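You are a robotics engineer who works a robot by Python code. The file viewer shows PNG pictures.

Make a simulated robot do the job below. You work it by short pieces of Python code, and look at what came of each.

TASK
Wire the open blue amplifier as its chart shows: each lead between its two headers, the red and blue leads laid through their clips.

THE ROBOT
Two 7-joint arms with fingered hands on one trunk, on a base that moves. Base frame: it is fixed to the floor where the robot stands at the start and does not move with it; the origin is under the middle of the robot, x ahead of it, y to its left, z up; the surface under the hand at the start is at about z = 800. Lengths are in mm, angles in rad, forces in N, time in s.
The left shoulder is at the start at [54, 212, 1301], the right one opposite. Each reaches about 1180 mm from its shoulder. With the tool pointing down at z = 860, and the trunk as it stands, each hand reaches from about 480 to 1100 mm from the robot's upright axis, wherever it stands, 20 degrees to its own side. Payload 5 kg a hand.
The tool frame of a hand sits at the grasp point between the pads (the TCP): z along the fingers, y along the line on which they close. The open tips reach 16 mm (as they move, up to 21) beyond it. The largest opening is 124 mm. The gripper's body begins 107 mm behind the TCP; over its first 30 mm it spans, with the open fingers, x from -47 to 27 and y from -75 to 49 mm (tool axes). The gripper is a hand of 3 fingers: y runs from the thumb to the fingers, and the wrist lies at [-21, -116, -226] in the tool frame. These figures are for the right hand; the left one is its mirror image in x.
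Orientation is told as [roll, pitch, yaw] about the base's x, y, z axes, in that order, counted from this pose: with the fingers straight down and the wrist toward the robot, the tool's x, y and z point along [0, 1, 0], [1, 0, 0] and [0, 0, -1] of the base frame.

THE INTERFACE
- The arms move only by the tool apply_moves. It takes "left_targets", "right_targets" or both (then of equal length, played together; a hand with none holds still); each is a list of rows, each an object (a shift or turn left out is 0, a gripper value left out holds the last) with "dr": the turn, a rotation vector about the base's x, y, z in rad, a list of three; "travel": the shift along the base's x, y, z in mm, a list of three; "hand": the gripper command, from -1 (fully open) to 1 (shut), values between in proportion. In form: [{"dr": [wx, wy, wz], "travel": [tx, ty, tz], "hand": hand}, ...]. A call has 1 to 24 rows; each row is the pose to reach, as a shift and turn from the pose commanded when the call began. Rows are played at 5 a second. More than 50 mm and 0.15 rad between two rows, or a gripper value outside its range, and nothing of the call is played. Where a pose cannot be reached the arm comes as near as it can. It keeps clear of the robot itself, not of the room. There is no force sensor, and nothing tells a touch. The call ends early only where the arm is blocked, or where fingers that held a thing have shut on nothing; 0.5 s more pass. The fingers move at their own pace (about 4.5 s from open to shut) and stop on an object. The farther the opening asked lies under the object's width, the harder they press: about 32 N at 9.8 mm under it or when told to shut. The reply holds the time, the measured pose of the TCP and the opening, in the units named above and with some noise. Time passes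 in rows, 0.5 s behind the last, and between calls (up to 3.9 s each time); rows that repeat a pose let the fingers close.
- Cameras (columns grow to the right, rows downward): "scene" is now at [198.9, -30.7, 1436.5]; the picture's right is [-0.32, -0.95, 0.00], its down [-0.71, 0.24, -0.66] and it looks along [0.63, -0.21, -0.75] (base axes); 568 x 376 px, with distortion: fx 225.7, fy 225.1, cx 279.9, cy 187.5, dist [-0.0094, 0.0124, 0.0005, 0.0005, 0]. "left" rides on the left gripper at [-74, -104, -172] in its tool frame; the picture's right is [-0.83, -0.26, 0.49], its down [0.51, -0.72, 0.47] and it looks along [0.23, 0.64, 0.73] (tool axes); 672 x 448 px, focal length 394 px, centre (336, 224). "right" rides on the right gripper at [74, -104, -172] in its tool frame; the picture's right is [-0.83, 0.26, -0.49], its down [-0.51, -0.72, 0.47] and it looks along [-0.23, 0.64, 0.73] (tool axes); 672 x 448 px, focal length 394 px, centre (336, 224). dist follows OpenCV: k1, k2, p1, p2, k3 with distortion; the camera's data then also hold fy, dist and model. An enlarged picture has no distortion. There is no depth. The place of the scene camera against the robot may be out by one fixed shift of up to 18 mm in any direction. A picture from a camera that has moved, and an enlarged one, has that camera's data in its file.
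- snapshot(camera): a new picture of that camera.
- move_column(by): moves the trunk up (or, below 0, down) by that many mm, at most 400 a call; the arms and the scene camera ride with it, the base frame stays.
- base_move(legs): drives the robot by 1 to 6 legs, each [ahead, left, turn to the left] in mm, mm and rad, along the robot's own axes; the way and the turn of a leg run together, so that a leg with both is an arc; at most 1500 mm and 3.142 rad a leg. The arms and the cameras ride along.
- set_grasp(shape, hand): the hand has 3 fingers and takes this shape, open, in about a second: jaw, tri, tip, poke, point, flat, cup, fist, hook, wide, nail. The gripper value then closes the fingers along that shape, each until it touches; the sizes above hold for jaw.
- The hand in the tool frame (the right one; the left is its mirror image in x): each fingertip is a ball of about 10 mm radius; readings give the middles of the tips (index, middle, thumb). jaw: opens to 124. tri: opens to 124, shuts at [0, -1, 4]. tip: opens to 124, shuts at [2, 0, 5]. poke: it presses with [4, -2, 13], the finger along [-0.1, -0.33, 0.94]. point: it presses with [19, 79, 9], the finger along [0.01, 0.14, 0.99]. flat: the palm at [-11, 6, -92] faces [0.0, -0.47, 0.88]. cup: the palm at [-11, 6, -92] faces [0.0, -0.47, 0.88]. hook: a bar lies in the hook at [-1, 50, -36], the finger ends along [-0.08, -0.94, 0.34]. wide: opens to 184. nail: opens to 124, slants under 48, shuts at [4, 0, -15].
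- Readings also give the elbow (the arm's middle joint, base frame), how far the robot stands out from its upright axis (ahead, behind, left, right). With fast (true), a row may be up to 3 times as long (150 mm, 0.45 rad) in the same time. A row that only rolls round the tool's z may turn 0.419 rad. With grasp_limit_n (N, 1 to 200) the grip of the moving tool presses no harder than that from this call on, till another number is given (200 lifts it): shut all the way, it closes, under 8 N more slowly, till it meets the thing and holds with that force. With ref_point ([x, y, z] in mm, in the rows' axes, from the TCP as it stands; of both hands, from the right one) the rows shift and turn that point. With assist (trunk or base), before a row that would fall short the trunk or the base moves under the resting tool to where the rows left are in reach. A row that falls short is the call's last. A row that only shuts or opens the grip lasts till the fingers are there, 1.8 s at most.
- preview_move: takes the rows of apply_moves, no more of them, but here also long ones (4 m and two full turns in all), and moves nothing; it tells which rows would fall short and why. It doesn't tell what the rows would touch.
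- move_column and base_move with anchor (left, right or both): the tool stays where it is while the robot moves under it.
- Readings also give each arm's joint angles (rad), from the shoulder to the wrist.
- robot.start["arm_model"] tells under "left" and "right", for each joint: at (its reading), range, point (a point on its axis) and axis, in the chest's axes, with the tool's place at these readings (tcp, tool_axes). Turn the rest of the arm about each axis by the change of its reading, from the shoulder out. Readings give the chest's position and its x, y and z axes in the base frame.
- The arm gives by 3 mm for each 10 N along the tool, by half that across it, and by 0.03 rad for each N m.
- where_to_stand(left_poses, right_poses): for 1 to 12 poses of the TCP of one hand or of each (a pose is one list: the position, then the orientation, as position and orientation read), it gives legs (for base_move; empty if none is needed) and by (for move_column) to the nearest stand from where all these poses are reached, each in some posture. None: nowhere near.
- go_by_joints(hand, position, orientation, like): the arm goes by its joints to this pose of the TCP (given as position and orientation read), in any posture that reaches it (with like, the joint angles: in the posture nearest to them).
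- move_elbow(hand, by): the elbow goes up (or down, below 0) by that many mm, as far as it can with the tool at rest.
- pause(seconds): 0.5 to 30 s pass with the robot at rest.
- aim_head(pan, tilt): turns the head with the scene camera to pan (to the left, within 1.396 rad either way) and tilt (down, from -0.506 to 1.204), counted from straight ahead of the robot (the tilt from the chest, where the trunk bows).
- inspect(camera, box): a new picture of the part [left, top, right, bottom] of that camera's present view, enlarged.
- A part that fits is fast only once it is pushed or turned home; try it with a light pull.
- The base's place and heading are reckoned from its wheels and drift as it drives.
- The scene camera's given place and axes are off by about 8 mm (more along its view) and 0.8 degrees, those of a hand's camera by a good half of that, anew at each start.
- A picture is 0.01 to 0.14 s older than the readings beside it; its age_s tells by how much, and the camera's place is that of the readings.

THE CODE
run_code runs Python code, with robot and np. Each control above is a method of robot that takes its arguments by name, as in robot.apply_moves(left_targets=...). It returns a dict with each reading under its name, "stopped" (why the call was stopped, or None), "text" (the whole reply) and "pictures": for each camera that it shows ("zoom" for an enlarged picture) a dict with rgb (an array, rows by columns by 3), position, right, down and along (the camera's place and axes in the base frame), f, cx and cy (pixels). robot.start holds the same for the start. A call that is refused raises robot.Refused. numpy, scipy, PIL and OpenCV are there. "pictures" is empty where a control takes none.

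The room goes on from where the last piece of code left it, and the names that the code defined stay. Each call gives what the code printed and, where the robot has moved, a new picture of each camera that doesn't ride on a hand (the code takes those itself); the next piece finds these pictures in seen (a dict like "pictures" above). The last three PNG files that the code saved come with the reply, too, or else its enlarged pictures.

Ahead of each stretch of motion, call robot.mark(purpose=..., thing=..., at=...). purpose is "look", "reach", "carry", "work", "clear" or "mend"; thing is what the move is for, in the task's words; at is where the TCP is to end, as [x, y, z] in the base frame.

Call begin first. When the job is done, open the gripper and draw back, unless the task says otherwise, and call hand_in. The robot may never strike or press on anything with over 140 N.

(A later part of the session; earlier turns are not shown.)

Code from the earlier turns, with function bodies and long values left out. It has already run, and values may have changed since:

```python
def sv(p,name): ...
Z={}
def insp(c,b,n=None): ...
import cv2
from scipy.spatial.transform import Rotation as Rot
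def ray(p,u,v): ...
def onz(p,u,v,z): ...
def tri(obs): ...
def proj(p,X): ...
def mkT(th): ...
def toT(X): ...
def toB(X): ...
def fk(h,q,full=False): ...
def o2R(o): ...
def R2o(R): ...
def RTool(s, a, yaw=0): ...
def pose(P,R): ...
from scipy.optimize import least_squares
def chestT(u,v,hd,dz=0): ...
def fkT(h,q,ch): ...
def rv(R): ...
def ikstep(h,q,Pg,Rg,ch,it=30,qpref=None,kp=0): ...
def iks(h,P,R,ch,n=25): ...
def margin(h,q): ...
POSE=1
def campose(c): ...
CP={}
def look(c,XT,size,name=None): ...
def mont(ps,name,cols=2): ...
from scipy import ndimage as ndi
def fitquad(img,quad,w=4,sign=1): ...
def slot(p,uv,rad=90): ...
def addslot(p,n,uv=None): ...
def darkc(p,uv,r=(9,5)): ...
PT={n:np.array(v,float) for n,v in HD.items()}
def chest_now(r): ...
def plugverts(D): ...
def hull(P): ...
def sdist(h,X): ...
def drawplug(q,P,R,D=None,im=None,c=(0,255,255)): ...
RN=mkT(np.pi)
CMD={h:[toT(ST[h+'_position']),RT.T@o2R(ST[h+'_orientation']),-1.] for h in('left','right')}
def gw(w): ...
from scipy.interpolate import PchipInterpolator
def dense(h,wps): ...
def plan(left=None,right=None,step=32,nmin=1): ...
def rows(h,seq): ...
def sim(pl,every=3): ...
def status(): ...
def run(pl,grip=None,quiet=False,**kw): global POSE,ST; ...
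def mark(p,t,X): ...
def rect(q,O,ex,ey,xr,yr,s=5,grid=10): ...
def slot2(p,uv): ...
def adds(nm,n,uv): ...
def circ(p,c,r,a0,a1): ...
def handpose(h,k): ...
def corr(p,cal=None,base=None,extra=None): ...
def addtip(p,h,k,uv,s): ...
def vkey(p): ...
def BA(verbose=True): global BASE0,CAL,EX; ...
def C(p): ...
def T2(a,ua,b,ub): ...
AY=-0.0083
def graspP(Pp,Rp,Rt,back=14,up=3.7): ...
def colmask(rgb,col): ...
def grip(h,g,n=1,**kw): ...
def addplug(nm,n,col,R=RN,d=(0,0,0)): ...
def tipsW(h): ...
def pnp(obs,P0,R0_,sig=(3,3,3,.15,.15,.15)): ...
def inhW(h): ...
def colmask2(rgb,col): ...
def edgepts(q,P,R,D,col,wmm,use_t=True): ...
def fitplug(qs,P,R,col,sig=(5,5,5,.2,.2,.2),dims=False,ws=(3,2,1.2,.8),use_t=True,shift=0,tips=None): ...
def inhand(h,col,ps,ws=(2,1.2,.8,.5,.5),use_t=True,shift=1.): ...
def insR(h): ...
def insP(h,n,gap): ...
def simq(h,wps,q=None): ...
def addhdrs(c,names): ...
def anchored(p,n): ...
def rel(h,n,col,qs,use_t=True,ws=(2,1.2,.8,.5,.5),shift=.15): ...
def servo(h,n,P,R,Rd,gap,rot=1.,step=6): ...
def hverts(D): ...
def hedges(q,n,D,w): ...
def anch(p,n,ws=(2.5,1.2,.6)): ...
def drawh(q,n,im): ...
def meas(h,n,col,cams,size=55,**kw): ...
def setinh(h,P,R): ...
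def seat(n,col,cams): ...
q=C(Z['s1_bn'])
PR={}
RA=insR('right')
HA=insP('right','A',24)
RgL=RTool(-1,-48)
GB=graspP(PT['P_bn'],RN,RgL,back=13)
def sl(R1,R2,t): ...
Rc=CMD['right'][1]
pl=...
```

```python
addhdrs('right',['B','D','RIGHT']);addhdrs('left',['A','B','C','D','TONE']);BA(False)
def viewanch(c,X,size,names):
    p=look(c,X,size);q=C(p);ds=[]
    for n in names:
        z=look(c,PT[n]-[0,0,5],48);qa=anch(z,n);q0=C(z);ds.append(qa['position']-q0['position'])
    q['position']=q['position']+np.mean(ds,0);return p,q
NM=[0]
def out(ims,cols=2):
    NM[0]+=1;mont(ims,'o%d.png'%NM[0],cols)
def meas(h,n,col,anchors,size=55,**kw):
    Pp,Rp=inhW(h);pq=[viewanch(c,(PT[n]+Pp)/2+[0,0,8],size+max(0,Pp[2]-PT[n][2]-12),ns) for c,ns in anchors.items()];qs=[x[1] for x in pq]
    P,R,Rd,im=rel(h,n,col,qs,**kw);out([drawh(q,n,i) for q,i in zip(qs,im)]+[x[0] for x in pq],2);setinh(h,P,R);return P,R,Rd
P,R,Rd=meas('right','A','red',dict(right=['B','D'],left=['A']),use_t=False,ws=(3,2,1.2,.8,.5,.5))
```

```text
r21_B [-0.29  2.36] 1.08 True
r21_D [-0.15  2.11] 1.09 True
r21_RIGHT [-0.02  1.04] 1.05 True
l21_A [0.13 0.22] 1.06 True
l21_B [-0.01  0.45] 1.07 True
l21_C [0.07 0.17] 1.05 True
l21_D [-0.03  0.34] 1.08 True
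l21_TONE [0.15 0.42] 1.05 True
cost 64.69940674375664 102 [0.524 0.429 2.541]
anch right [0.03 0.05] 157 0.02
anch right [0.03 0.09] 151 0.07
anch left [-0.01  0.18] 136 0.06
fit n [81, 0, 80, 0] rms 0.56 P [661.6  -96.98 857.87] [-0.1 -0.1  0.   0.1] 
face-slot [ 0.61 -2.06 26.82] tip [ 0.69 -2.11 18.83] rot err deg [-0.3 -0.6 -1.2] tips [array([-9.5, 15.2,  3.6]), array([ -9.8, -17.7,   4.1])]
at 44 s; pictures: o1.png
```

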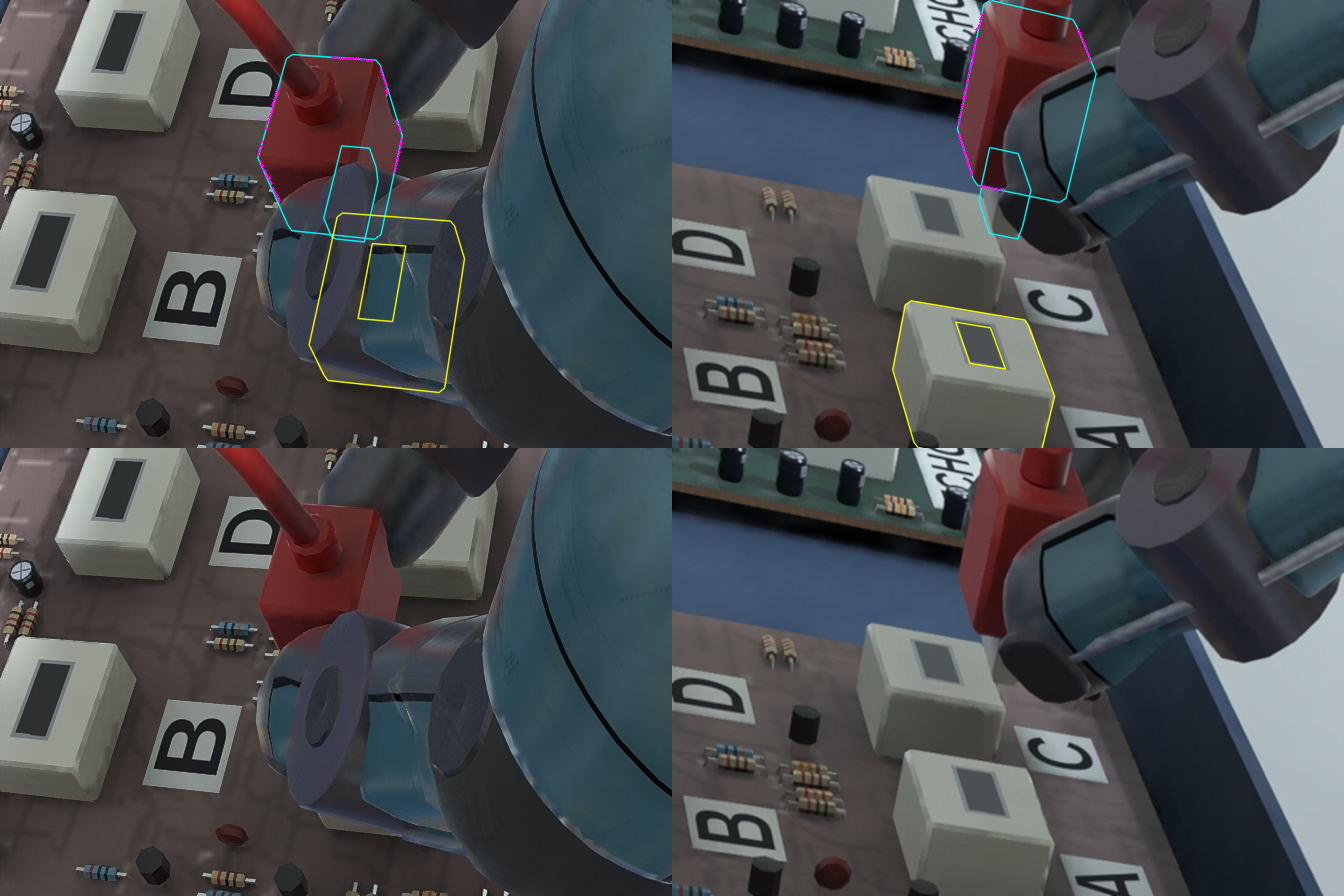

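```python
servo('right','A',P,R,Rd,10.5,rot=.7)
P,R,Rd=meas('right','A','red',dict(right=['B','D'],left=['A','B']),use_t=False,ws=(3,2,1.2,.8,.5,.5))
```

```text
left P [687.7 183.7 843.6] err [-0.4  0.1  0.2] [ 6. -2.  1.] w 30.7 q [ 0.98  0.37 -0.64  1.39  1.64 -1.69 -0.4 ] el [527. 574. 945.] j6 [869. 300. 978.] tips [-1.7, 26.4, 5.6] [0.1, -27.5, 4.4]
right P [652.3 -95.4 852.3] err [ 0.2 -0.7 -0.9] [ 1. -1. -0.] w 12.7 q [ 0.26  0.25 -0.24  2.23 -0.55 -1.5   1.89] el [ 87. -31. 832.] j6 [ 492.   31. 1006.] tips [2.6, 14.5, 5.4] [1.0, -18.3, 3.9]
t 45.0 chest [ 153.  285. 1307.] POSE 22
anch right [-0.04  1.55] 154 0.02
anch right [-0.08  1.52] 132 0.03
anch left [-0.02  0.22] 110 0.08
anch left [-0.02  0.54] 129 0.04
fit n [81, 0, 92, 0] rms 0.52 P [660.7  -94.54 841.59] [-0.1 -0.1  0.   0.1] 
face-slot [-0.29  0.39 10.55] tip [-0.26  0.34  2.55] rot err deg [-0.3 -0.2 -0.7] tips [array([-9.1, 15.5,  3.4]), array([ -9.5, -17.4,   4.1])]
at 45 s; pictures: scene, o2.png
```

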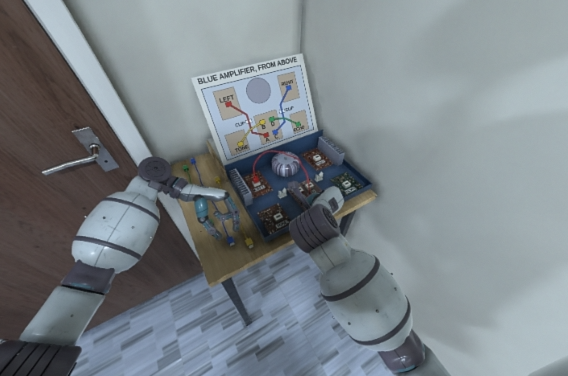

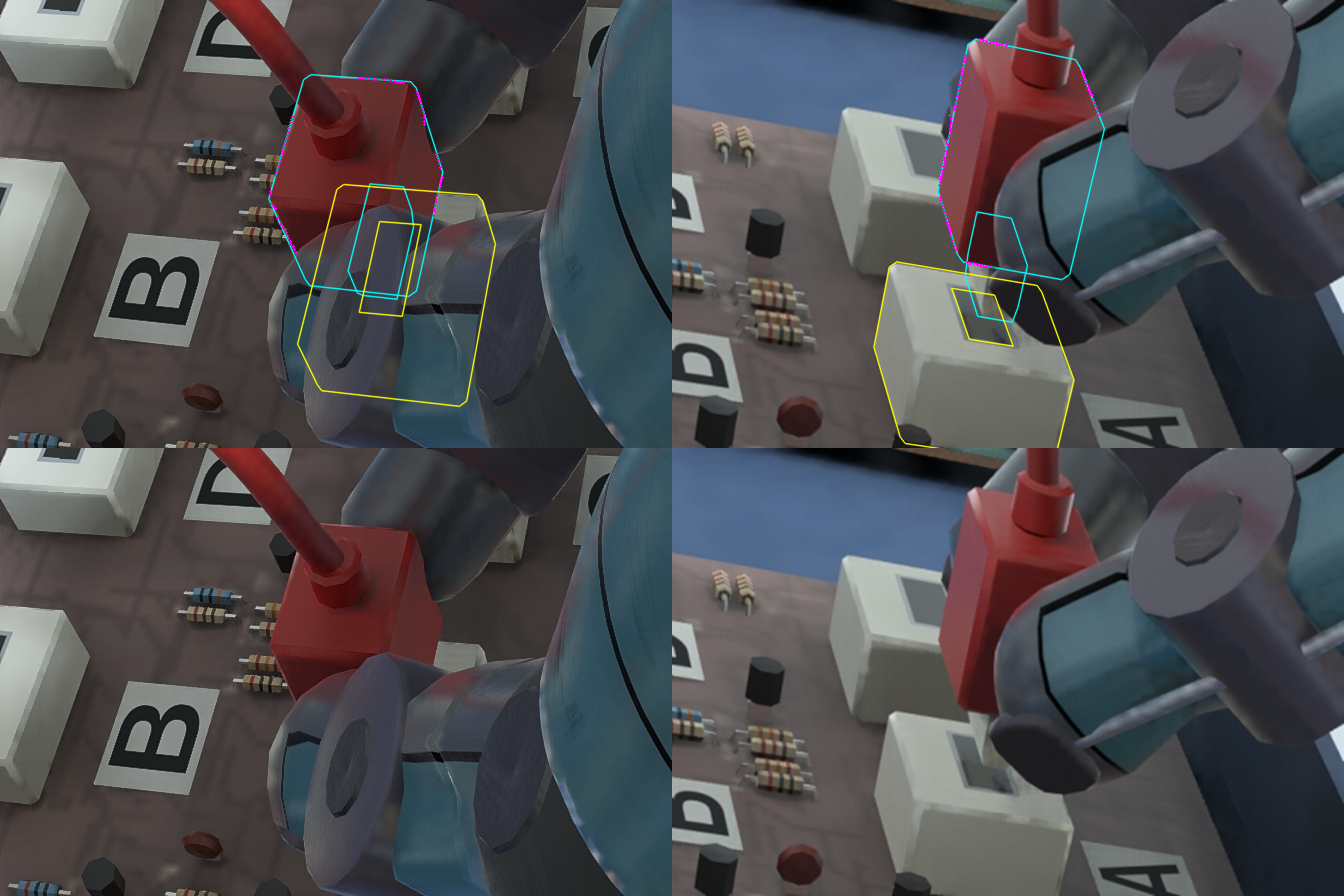

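```python
mark('work','red plug into header A',CMD['right'][0]-[0,0,11])
servo('right','A',P,R,Rd,-6,rot=0,step=3)
P,R,Rd=meas('right','A','red',dict(right=['B','D'],left=['A','B']),use_t=False,ws=(3,2,1.2,.8,.5,.5))
```

```text
left P [687.1 182.2 842.8] err [-1.  -1.3 -0.6] [ 5. -2. -1.] w 30.7 q [ 0.98  0.37 -0.64  1.39  1.64 -1.69 -0.4 ] el [527. 574. 945.] j6 [869. 299. 978.] tips [-1.7, 26.4, 5.6] [0.1, -27.5, 4.4]
right P [650.7 -95.6 840.3] err [-1.7 -0.6  3.7] [-2. -5. -0.] w 12.4 q [ 0.24  0.25 -0.24  2.21 -0.56 -1.48  1.92] el [ 79. -32. 838.] j6 [490.  31. 992.] tips [2.6, 14.5, 5.4] [1.9, -16.4, 3.2]
t 46.6 chest [ 154.  284. 1308.] POSE 23
anch right [1.21 1.73] 154 0.07
anch right [1.17 1.77] 150 0.07
anch left [-0.07 -0.72] 80 0.04
anch left [-0.02 -0.43] 135 0.03
fit n [72, 0, 83, 0] rms 0.56 P [660.77 -95.04 831.15] [ 0.1 -0.  -0.1  0. ] 
face-slot [-0.22 -0.12  0.1 ] tip [ 0.31 -0.07 -7.88] rot err deg [ 0.4 -3.8 -1.7] tips [array([-7.3, 15.5,  4.4]), array([ -8.4, -15.4,   5.5])]
at 47 s; pictures: scene, o3.png
```

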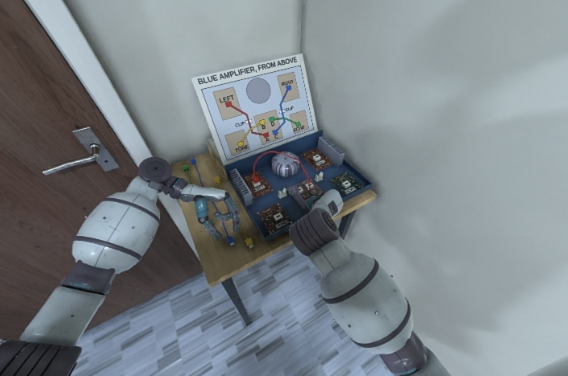

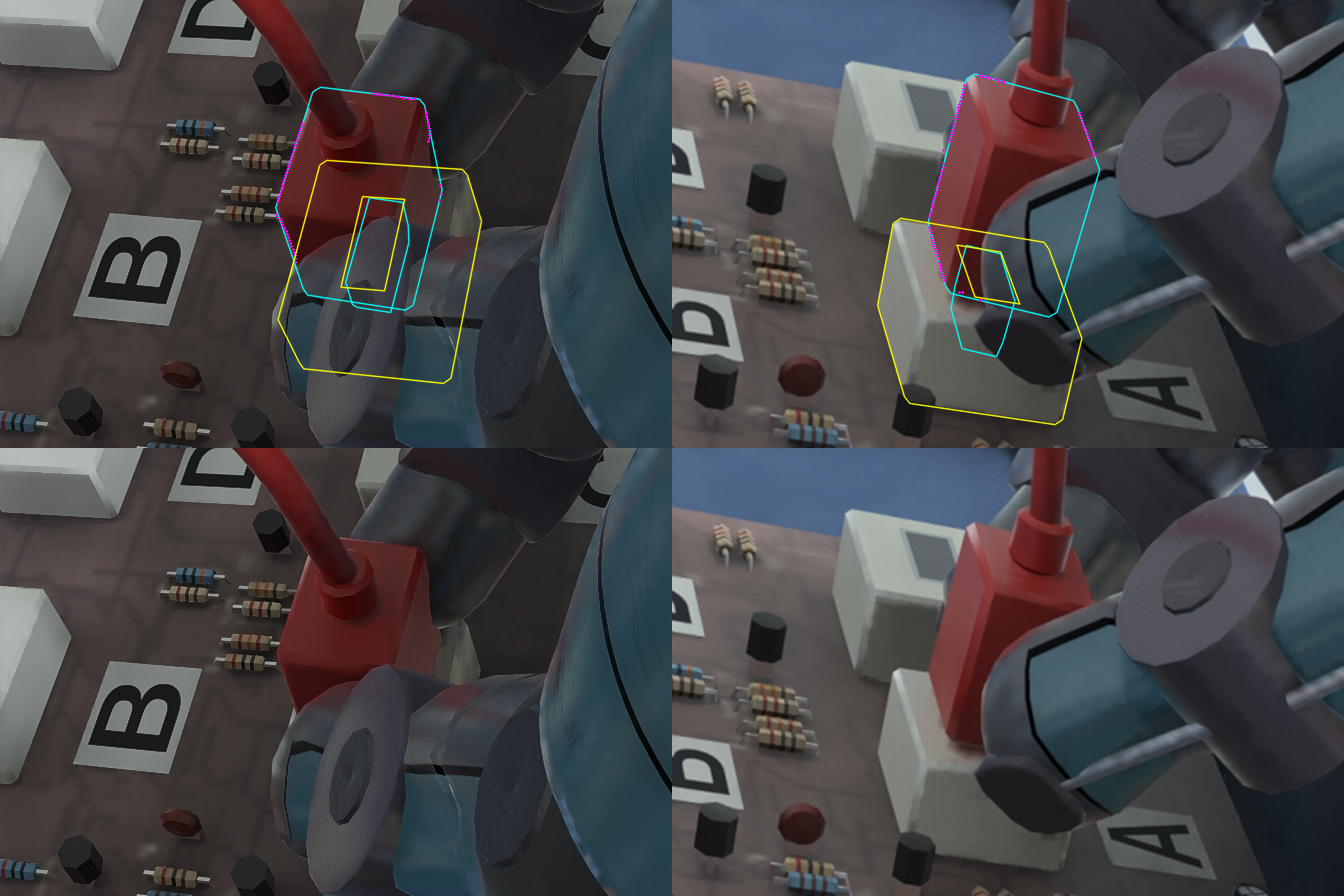

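```python
AN=dict(right=['B','D'],left=['A','B'])
run(plan(right=[(CMD['right'][0]+[1.8,0,-1.5],None)]))
P,R,Rd=meas('right','A','red',AN,use_t=False)
run(plan(right=[(CMD['right'][0]+[-1.8,0,9.5],None)],step=4))
P,R,Rd=meas('right','A','red',AN,use_t=False)
```

```text
left P [686.4 183.  844.7] err [-1.7 -0.6  1.3] [ 4. -2.  1.] w 30.7 q [ 0.98  0.37 -0.64  1.39  1.64 -1.69 -0.4 ] el [527. 574. 945.] j6 [868. 299. 981.] tips [-1.7, 26.4, 5.6] [0.1, -27.5, 4.4]
right P [651.8 -95.2 840.9] err [-2.4 -0.2  5.8] [-2. -2. -3.] w 11.6 q [ 0.24  0.25 -0.24  2.21 -0.56 -1.48  1.92] el [ 83. -27. 834.] j6 [491.  31. 993.] tips [2.6, 14.5, 5.4] [1.9, -16.4, 3.2]
t 47.1 chest [ 152.  284. 1309.] POSE 24
anch right [0.74 1.42] 154 0.03
anch right [0.77 1.41] 130 0.04
anch left [-0.51 -0.98] 82 0.04
anch left [-0.5  -0.59] 132 0.04
fit n [72, 0, 84, 0] rms 0.37 P [661.03 -94.8  830.98] [ 0. -0. -0.  0.] 
face-slot [ 0.04  0.12 -0.06] tip [ 0.13  0.27 -8.06] rot err deg [ 1.1 -0.6 -1.8] tips [array([-8. , 15.3,  4. ]), array([ -8.6, -15.6,   5.1])]
left P [689.1 182.2 843.4] err [ 1.  -1.4  0. ] [ 4. -2.  1.] w 30.7 q [ 0.98  0.37 -0.64  1.4   1.64 -1.69 -0.4 ] el [527. 577. 944.] j6 [869. 298. 980.] tips [-1.7, 26.4, 5.6] [0.1, -27.5, 4.4]
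right P [652.6 -95.2 843.3] err [ 0.2 -0.1 -1.3] [ 3.  4. -0.] w 10.5 q [ 0.25  0.25 -0.24  2.21 -0.55 -1.49  1.9 ] el [ 84. -28. 834.] j6 [493.  31. 997.] tips [2.6, 14.5, 5.4] [-0.1, -17.0, 2.4]
t 48.1 chest [ 154.  283. 1308.] POSE 25
anch right [0.29 0.67] 153 0.04
anch right [0.33 0.56] 122 0.02
anch left [-0.24 -0.4 ] 78 0.03
anch left [-0.19 -0.03] 128 0.03
fit n [82, 0, 92, 0] rms 0.43 P [660.95 -95.01 830.84] [-0.1 -0.   0.1  0. ] 
face-slot [-0.04 -0.09 -0.2 ] tip [-0.17 -0.13 -8.2 ] rot err deg [-0.3  1.   1.2] tips [array([-10.9,  15. ,   4.1]), array([-11.7, -16.7,   5.7])]
at 48 s; pictures: scene, o4.png, o5.png
```

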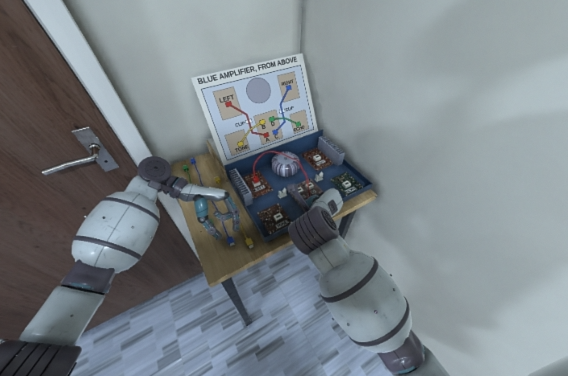

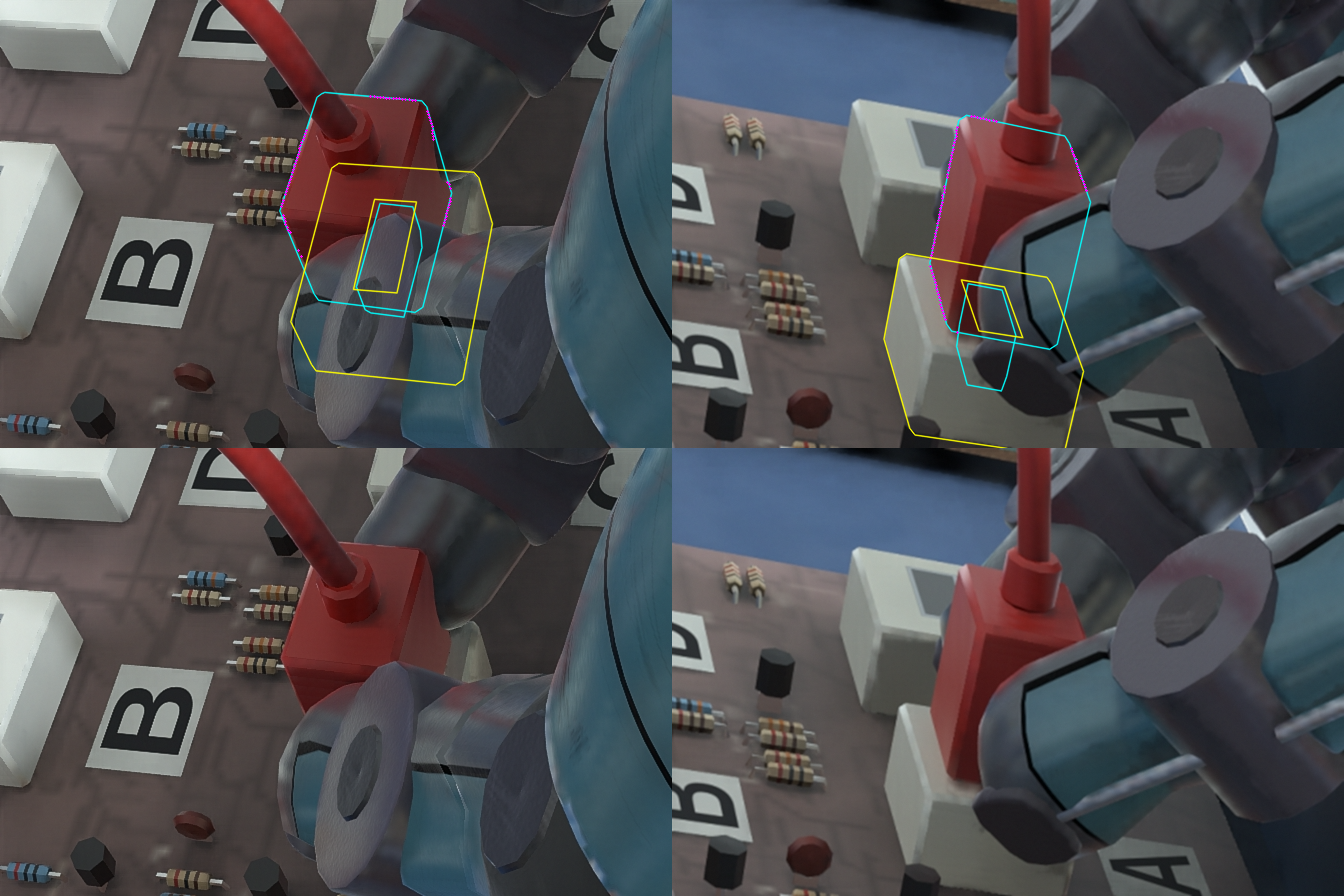

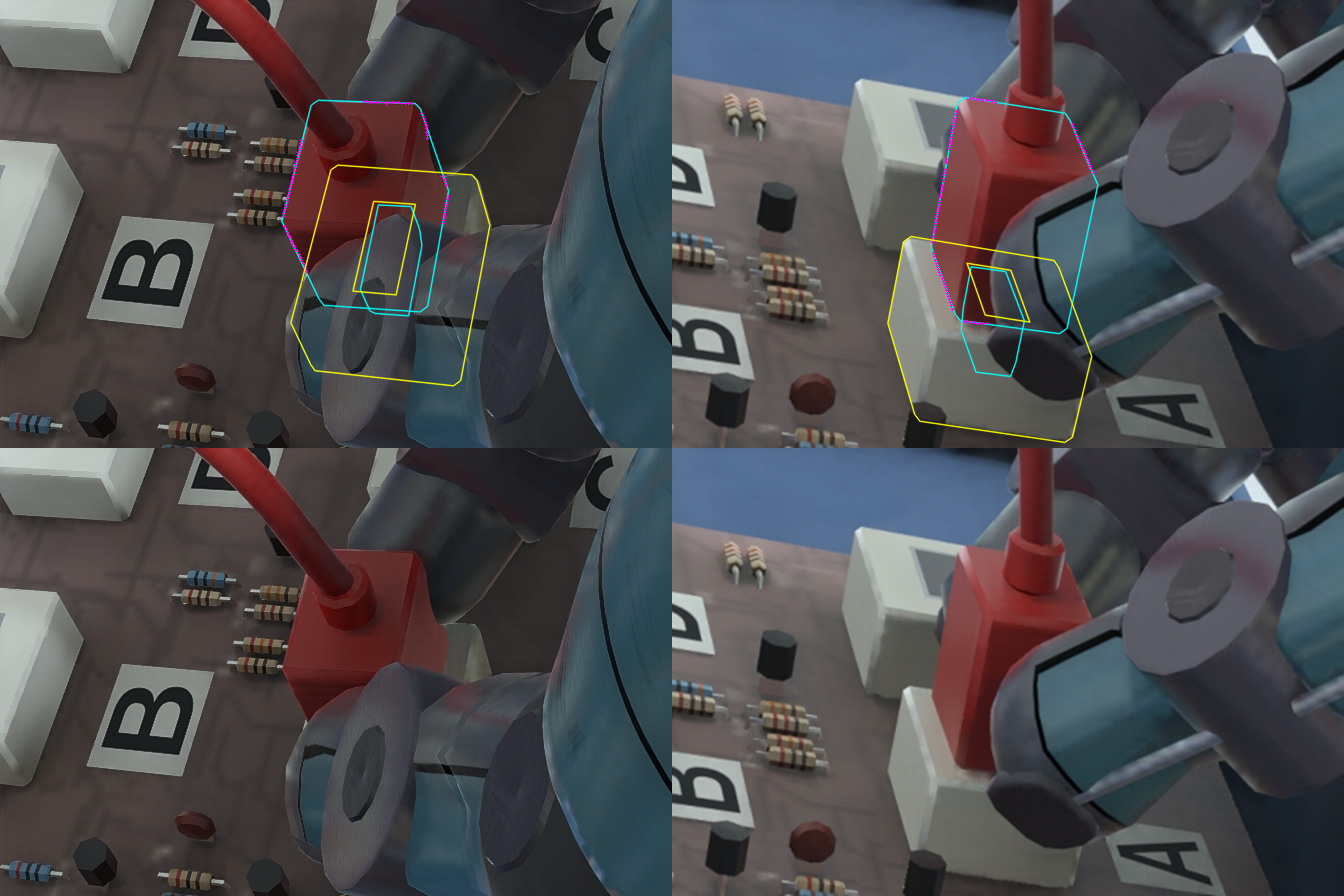

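```python
run(plan(right=[(CMD['right'][0]+[0,0,2],None)]))
P,R,Rd=meas('right','A','red',AN,use_t=False)
out(seat('LEFT','red',['left','scene']))
```

```text
left P [689.3 182.  843. ] err [ 1.2 -1.6 -0.4] [-2.  1.  1.] w 30.7 q [ 0.98  0.36 -0.64  1.39  1.64 -1.69 -0.41] el [526. 576. 944.] j6 [870. 299. 978.] tips [-1.7, 26.4, 5.6] [0.1, -27.5, 4.4]
right P [653.2 -93.7 845. ] err [ 0.8  1.4 -1.6] [ 3.  4. -0.] w 10.5 q [ 0.25  0.25 -0.24  2.22 -0.55 -1.49  1.9 ] el [ 88. -30. 831.] j6 [493.  31. 999.] tips [2.6, 14.5, 5.4] [-0.1, -17.0, 2.4]
t 48.8 chest [ 154.  283. 1309.] POSE 26
anch right [0.25 2.64] 153 0.02
anch right [0.27 2.57] 121 0.02
anch left [-0.25  0.17] 83 0.05
anch left [-0.18  0.53] 132 0.04
fit n [80, 0, 96, 0] rms 0.47 P [661.07 -94.92 832.81] [-0. -0.  0.  0.] 
face-slot [0.08 0.01 1.76] tip [-0.12 -0.12 -6.23] rot err deg [-0.9  1.5  2.3] tips [array([-9.5, 13.6,  3.9]), array([-10.6, -18.1,   4.9])]
anch left [ 2.9  -1.19] 47 0.02
fit n [2, 0] rms 0.31 P [832.35  16.22 829.34] [-0.  0.] 
SEAT LEFT left [-0.   -0.   -1.58] [ 0.  -0.2  0.4]
anch scene [0.08 0.17] 109 0.02
fit n [66, 0] rms 0.49 P [832.37  16.25 832.42] [ 0. -0.] 
SEAT LEFT scene [0.01 0.03 1.5 ] [-0.3  0.7  0.5]
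at 49 s; pictures: scene, o6.png, o7.png
```

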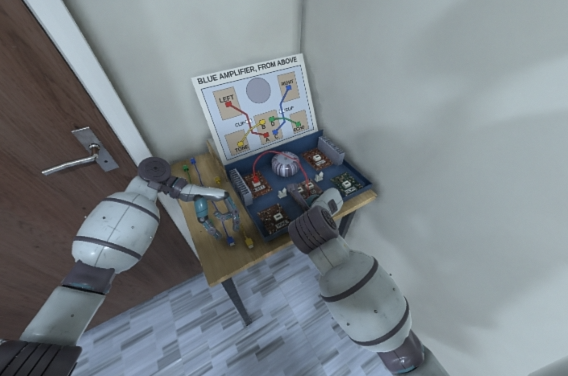

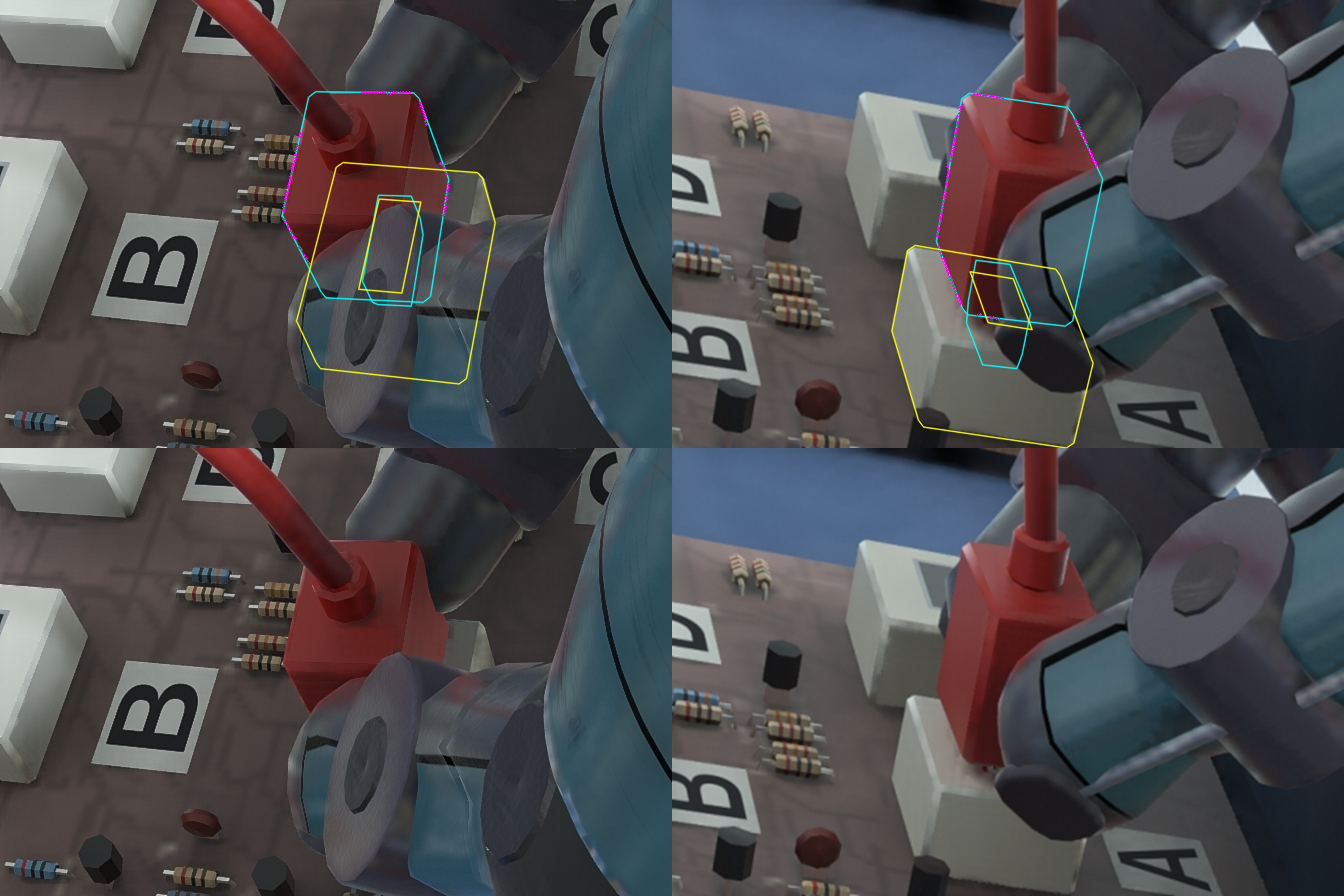

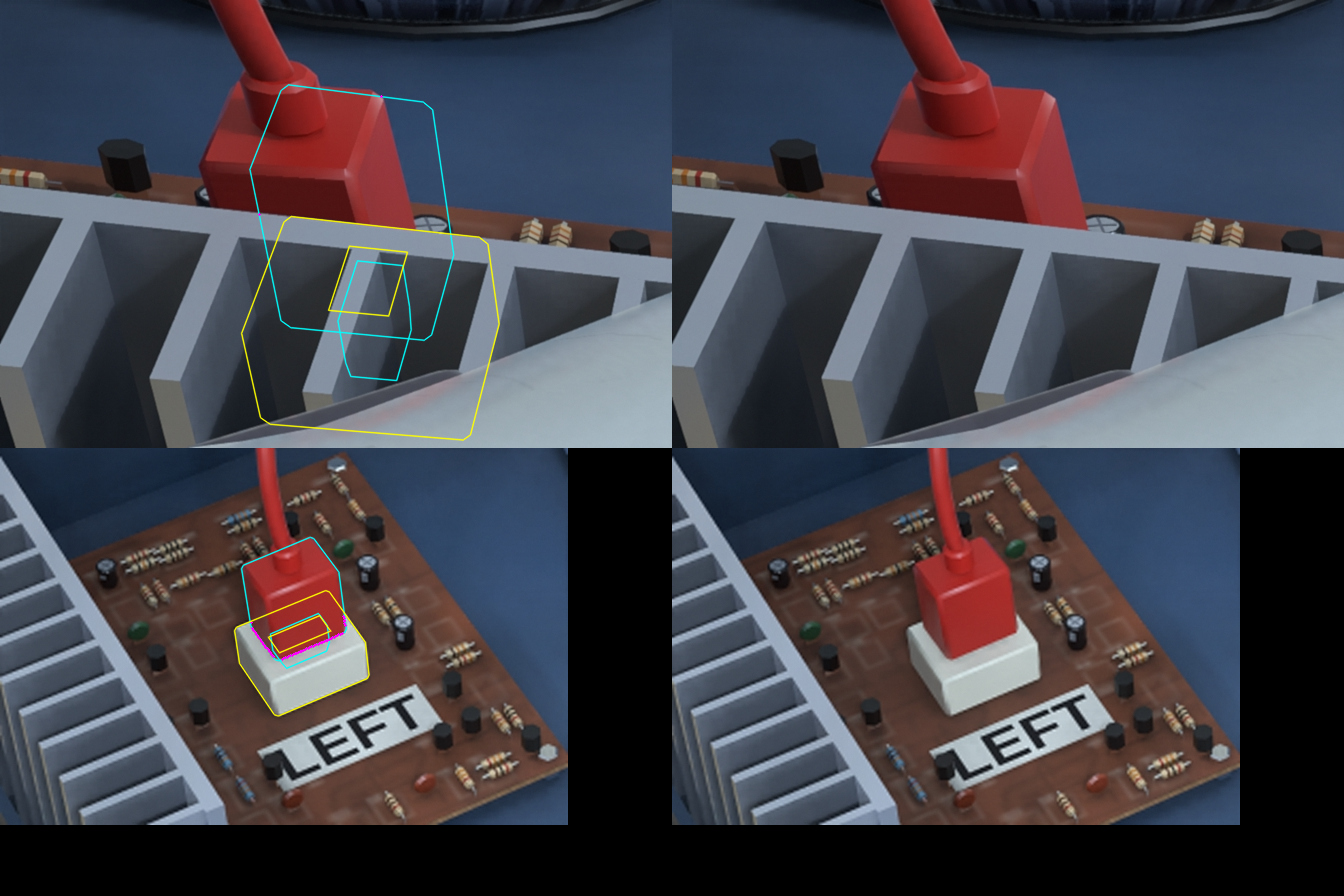

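```python
mark('work','red plug into header A',CMD['right'][0]-[0,0,4])
run(plan(right=[(CMD['right'][0]+[1.8,0,-11.5],None)],step=4))
P,R,Rd=meas('right','A','red',AN,use_t=False)
run(plan(right=[(CMD['right'][0]+[-1.6,0,6.5],None)],step=4))
P,R,Rd=meas('right','A','red',AN,use_t=False)
```

```text
left P [687.  183.1 844.1] err [-1.1 -0.5  0.7] [-4.  1.  1.] w 30.7 q [ 0.98  0.36 -0.64  1.39  1.64 -1.69 -0.41] el [526. 576. 944.] j6 [869. 299. 979.] tips [-1.7, 26.4, 5.6] [0.1, -27.5, 4.4]
right P [652.  -95.7 841. ] err [-2.2 -0.6  5.9] [-1. -3. -2.] w 11.3 q [ 0.24  0.24 -0.24  2.21 -0.56 -1.47  1.91] el [ 84. -31. 834.] j6 [492.  30. 994.] tips [2.6, 14.5, 5.4] [0.6, -16.7, 3.2]
t 49.8 chest [ 153.  284. 1309.] POSE 27
anch right [1.32 1.17] 154 0.06
anch right [1.34 1.19] 123 0.07
anch left [-0.42 -0.87] 78 0.03
anch left [-0.42 -0.59] 133 0.04
fit n [77, 0, 94, 0] rms 0.47 P [661.08 -94.86 830.79] [ 0.1  0.  -0.1 -0. ] 
face-slot [ 0.1   0.06 -0.26] tip [ 0.11  0.05 -8.26] rot err deg [-0.1 -0.1  0.6] tips [array([-7.9, 15.7,  4.5]), array([ -8.3, -15.7,   5.3])]
left P [688.6 183.1 843.2] err [ 0.5 -0.5 -0.2] [-2.  1.  1.] w 30.7 q [ 0.98  0.36 -0.64  1.39  1.64 -1.69 -0.41] el [525. 576. 944.] j6 [871. 298. 978.] tips [-1.7, 26.4, 5.6] [0.1, -27.5, 4.4]
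right P [654.  -95.6 841.6] err [ 1.4 -0.6 -0. ] [ 2.  4. -1.] w 10.2 q [ 0.25  0.25 -0.24  2.21 -0.55 -1.48  1.91] el [ 88. -33. 834.] j6 [493.  30. 995.] tips [2.6, 14.5, 5.4] [0.6, -16.7, 3.2]
t 50.7 chest [ 154.  283. 1308.] POSE 28
anch right [0.01 1.54] 153 0.08
anch right [-0.01  1.6 ] 120 0.07
anch left [-0.25  0.44] 79 0.04
anch left [-0.16  0.8 ] 134 0.04
fit n [81, 0, 95, 0] rms 0.48 P [661.16 -95.11 830.66] [ 0.1  0.  -0.1 -0. ] 
face-slot [ 0.17 -0.19 -0.38] tip [ 0.14 -0.21 -8.38] rot err deg [-0.1  0.3  1.5] tips [array([-8.8, 15. ,  3.4]), array([ -9.3, -16.3,   3.7])]
at 51 s; pictures: scene, o8.png, o9.png
```

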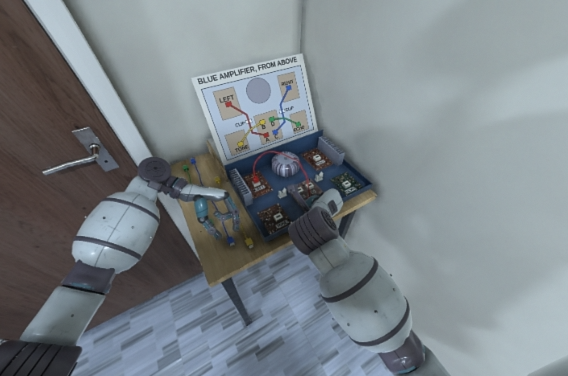

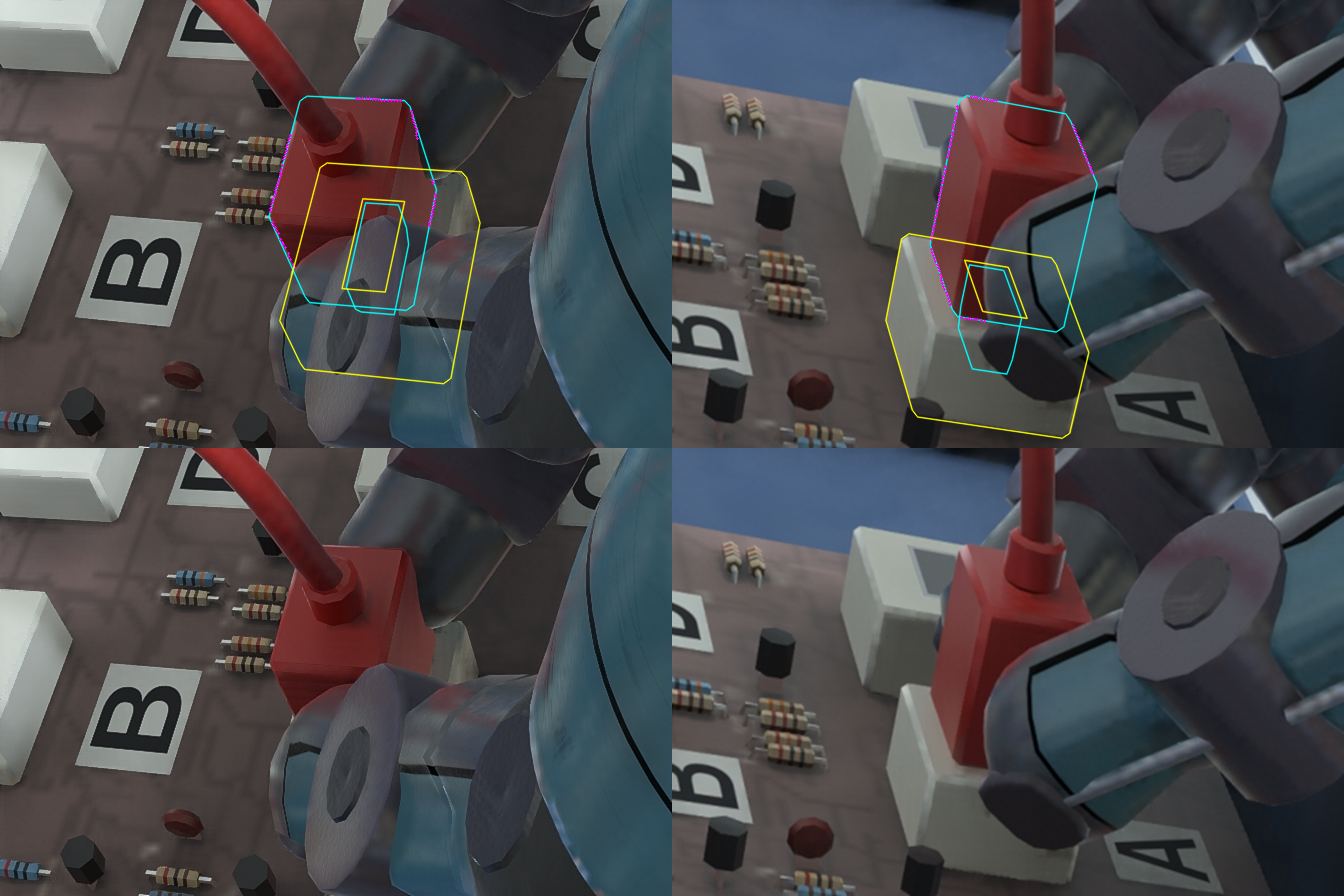

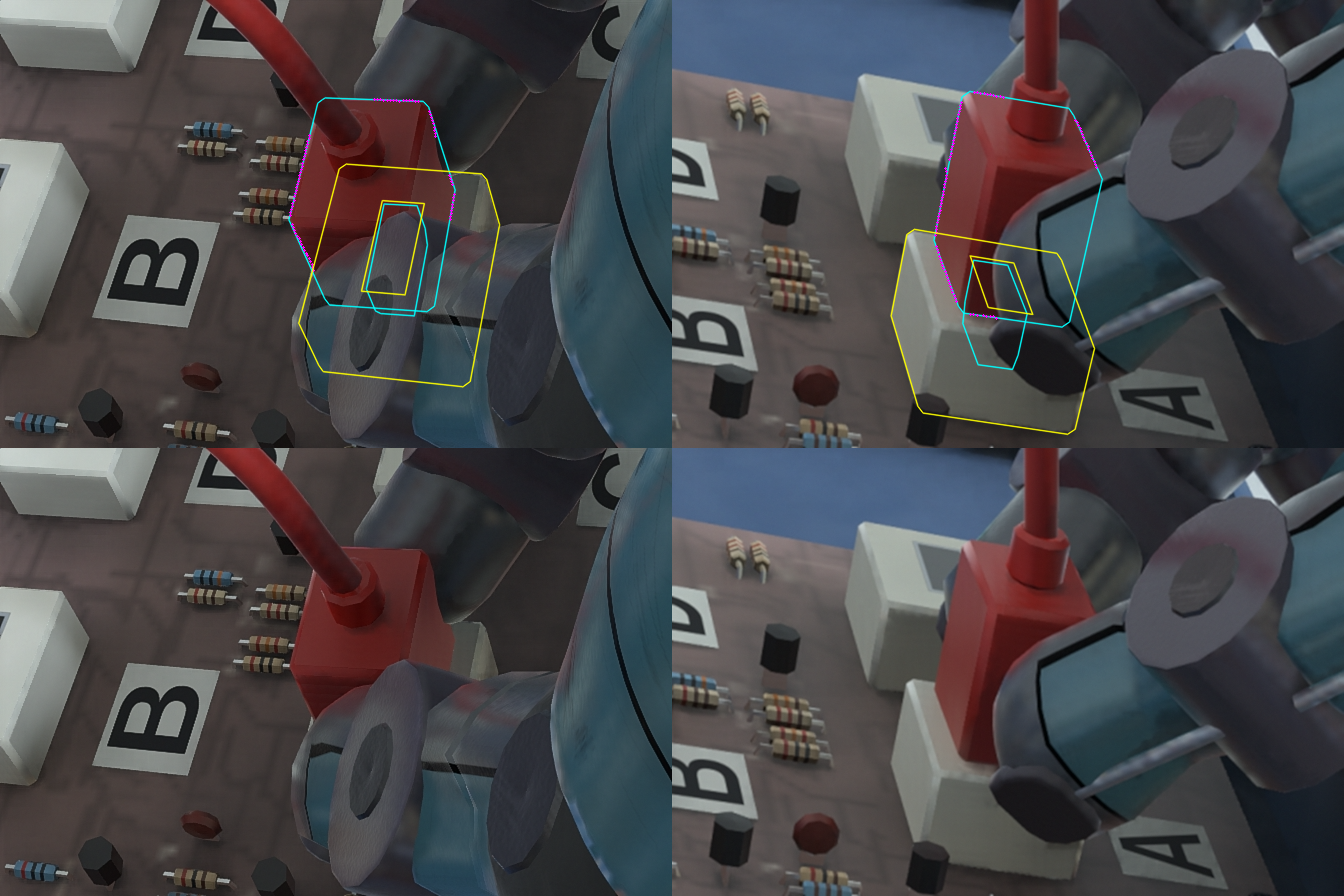

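```python
def cmask(rgb,col):
    hsv=cv2.cvtColor(cv2.GaussianBlur(rgb,(0,0),0.6),cv2.COLOR_RGB2HSV).astype(float);H,S,V=hsv[...,0]*2,hsv[...,1]/255,hsv[...,2]/255
    if col=='red':return ((H<8)|(H>345))&(S>.55)&(V>.3)
    if col=='blue':return (H>217)&(H<240)&(S>.6)&(V>.42)
    if col=='green':return (H>125)&(H<160)&(S>.55)&(V>.3)
    if col=='yellow':return (H>42)&(H<60)&(S>.68)&(V>.35)
def trace(ps,col,X0,L,fixed,N=41):
    qs=[C(p) for p in ps];X0=np.array(X0,float);s=np.r_[0,np.cumsum(np.linalg.norm(np.diff(X0,axis=0),axis=1))];X=PchipInterpolator(s/s[-1],X0)(np.linspace(0,1,N))
    from scipy.spatial import cKDTree
    trees=[]
    for q in qs:
        m=cmask(q['rgb'],col);lab,n=ndi.label(m);m&=(np.bincount(lab.ravel())>60)[lab];d=ndi.gaussian_filter(ndi.distance_transform_edt(m),1)
        r=m&((d>=ndi.maximum_filter1d(d,5,0))|(d>=ndi.maximum_filter1d(d,5,1)));trees.append(cKDTree(np.argwhere(r)[:,::-1]+.5))
    for gate in(30,20,12,8,5,3,3):
        T=[]
        for q,t in zip(qs,trees):
            uv=proj(q,X);sc=q['f']/((X-q['position'])@q['along']);d,i=t.query(uv);H,W=q['rgb'].shape[:2];tg=np.gradient(uv,axis=0);nn=np.stack([tg[:,1],-tg[:,0]],1);nn/=np.linalg.norm(nn,axis=1)[:,None]+1e-9
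            T.append((t.data[i],(d/sc<gate)&(uv[:,0]>0)&(uv[:,0]<W)&(uv[:,1]>0)&(uv[:,1]<H),sc,nn))
        def res(x):
            Y=x.reshape(-1,3);r=[((proj(q,Y)-tp)*nn).sum(1)/sc*ok for q,(tp,ok,sc,nn) in zip(qs,T)];l=np.linalg.norm(np.diff(Y,axis=0),axis=1)
            r+=[(l-l.mean()),[(l.sum()-L)*.1],np.diff(Y,2,axis=0).ravel()*.08*gate]+[(Y[i]-v)*3 for i,v in fixed.items()];return np.concatenate(r)
        X=least_squares(res,X.ravel(),max_nfev=8).x.reshape(-1,3)
    ims=[]
    for q,t in zip(qs,T):
        im=q['rgb'].copy()
        for i,uv in enumerate(proj(q,X)):
            if abs(uv).max()<5000:
                cv2.circle(im,(int(uv[0]),int(uv[1])),2,(0,255,255) if t[1][i] else(255,255,255),-1)
                if i%5==0:cv2.putText(im,str(i),(int(uv[0])+4,int(uv[1])-4),0,.45,(255,255,0),1)
        ims.append(im)
    print('len',np.linalg.norm(np.diff(X,axis=0),axis=1).sum());return X,ims
ps=[look('scene',[780,-80,870],260),CP[('right',POSE)],CP[('left',POSE)]]
e0=PT['LEFT']+[0,0,25];e1=PT['A']+[0,0,24]
X,ims=trace(ps,'red',[e0,e0+[0,0,25],[840,-30,905],[825,-100,900],[780,-150,900],[710,-135,900],e1+[3,-3,25],e1],392,{0:e0,-1:e1});print(X[::2].round());out(ims)
```

```text
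Traceback (most recent call last):
  File "code59", line 35, in <module>
    X,ims=trace(ps,'red',[e0,e0+[0,0,25],[840,-30,905],[825,-100,900],[780,-150,900],[710,-135,900],e1+[3,-3,25],e1],392,{0:e0,-1:e1});print(X[::2].round());out(ims)
          ~~~~~^^^^^^^^^^^^^^^^^^^^^^^^^^^^^^^^^^^^^^^^^^^^^^^^^^^^^^^^^^^^^^^^^^^^^^^^^^^^^^^^^^^^^^^^^^^^^^^^^^^^^^^^^^^^^^^^^^^^^^^
  File "code59", line 9, in trace
    qs=[C(p) for p in ps];X0=np.array(X0,float);s=np.r_[0,np.cumsum(np.linalg.norm(np.diff(X0,axis=0),axis=1))];X=PchipInterpolator(s/s[-1],X0)(np.linspace(0,1,N))
        ~^^^
  File "code23", line 52, in C
    def C(p): return corr(p,CAL,BASE0,EX.get(vkey(p)))
                                             ~~~~^^^
  File "code23", line 21, in vkey
    def vkey(p): return (p['cam'],p['pose']) if p['cam']!='scene' else ('scene',min(p['pose'],1))
                                                ~^^^^^^^
KeyError: 'cam'
at 51 s; pictures: 312_zoom.png
```

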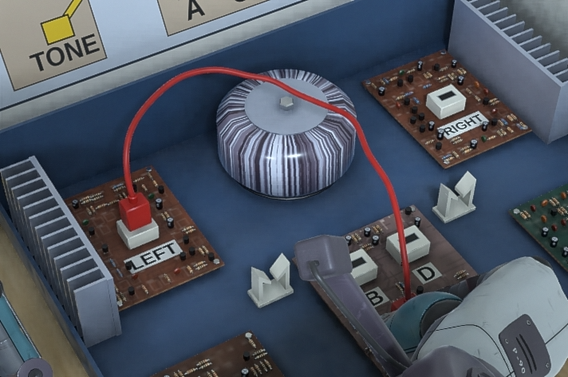

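```python
def full(c):
    if (c,POSE) not in CP:CP[(c,POSE)]=campose(c)
    p=CP[(c,POSE)];p.update(cam=c,pose=POSE,name=c);return p
ps=[look('scene',[780,-80,870],260),full('right'),full('left')]
X,ims=trace(ps,'red',[e0,e0+[0,0,25],[840,-30,905],[825,-100,900],[780,-150,900],[710,-135,900],e1+[3,-3,25],e1],392,{0:e0,-1:e1});print(X[::2].round());out(ims)
```

```text
len 391.9652938428364
[[ 833.   16.  856.]
 [ 840.   16.  874.]
 [ 850.    9.  889.]
 [ 861.   -5.  898.]
 [ 868.  -22.  904.]
 [ 873.  -41.  908.]
 [ 873.  -60.  907.]
 [ 867.  -79.  903.]
 [ 857.  -95.  899.]
 [ 844. -109.  895.]
 [ 827. -118.  893.]
 [ 809. -126.  894.]
 [ 790. -131.  896.]
 [ 771. -128.  898.]
 [ 752. -122.  899.]
 [ 733. -117.  900.]
 [ 714. -113.  899.]
 [ 696. -106.  897.]
 [ 680.  -99.  888.]
 [ 668.  -96.  873.]
 [ 661.  -95.  855.]]
at 51 s; pictures: o10.png
```

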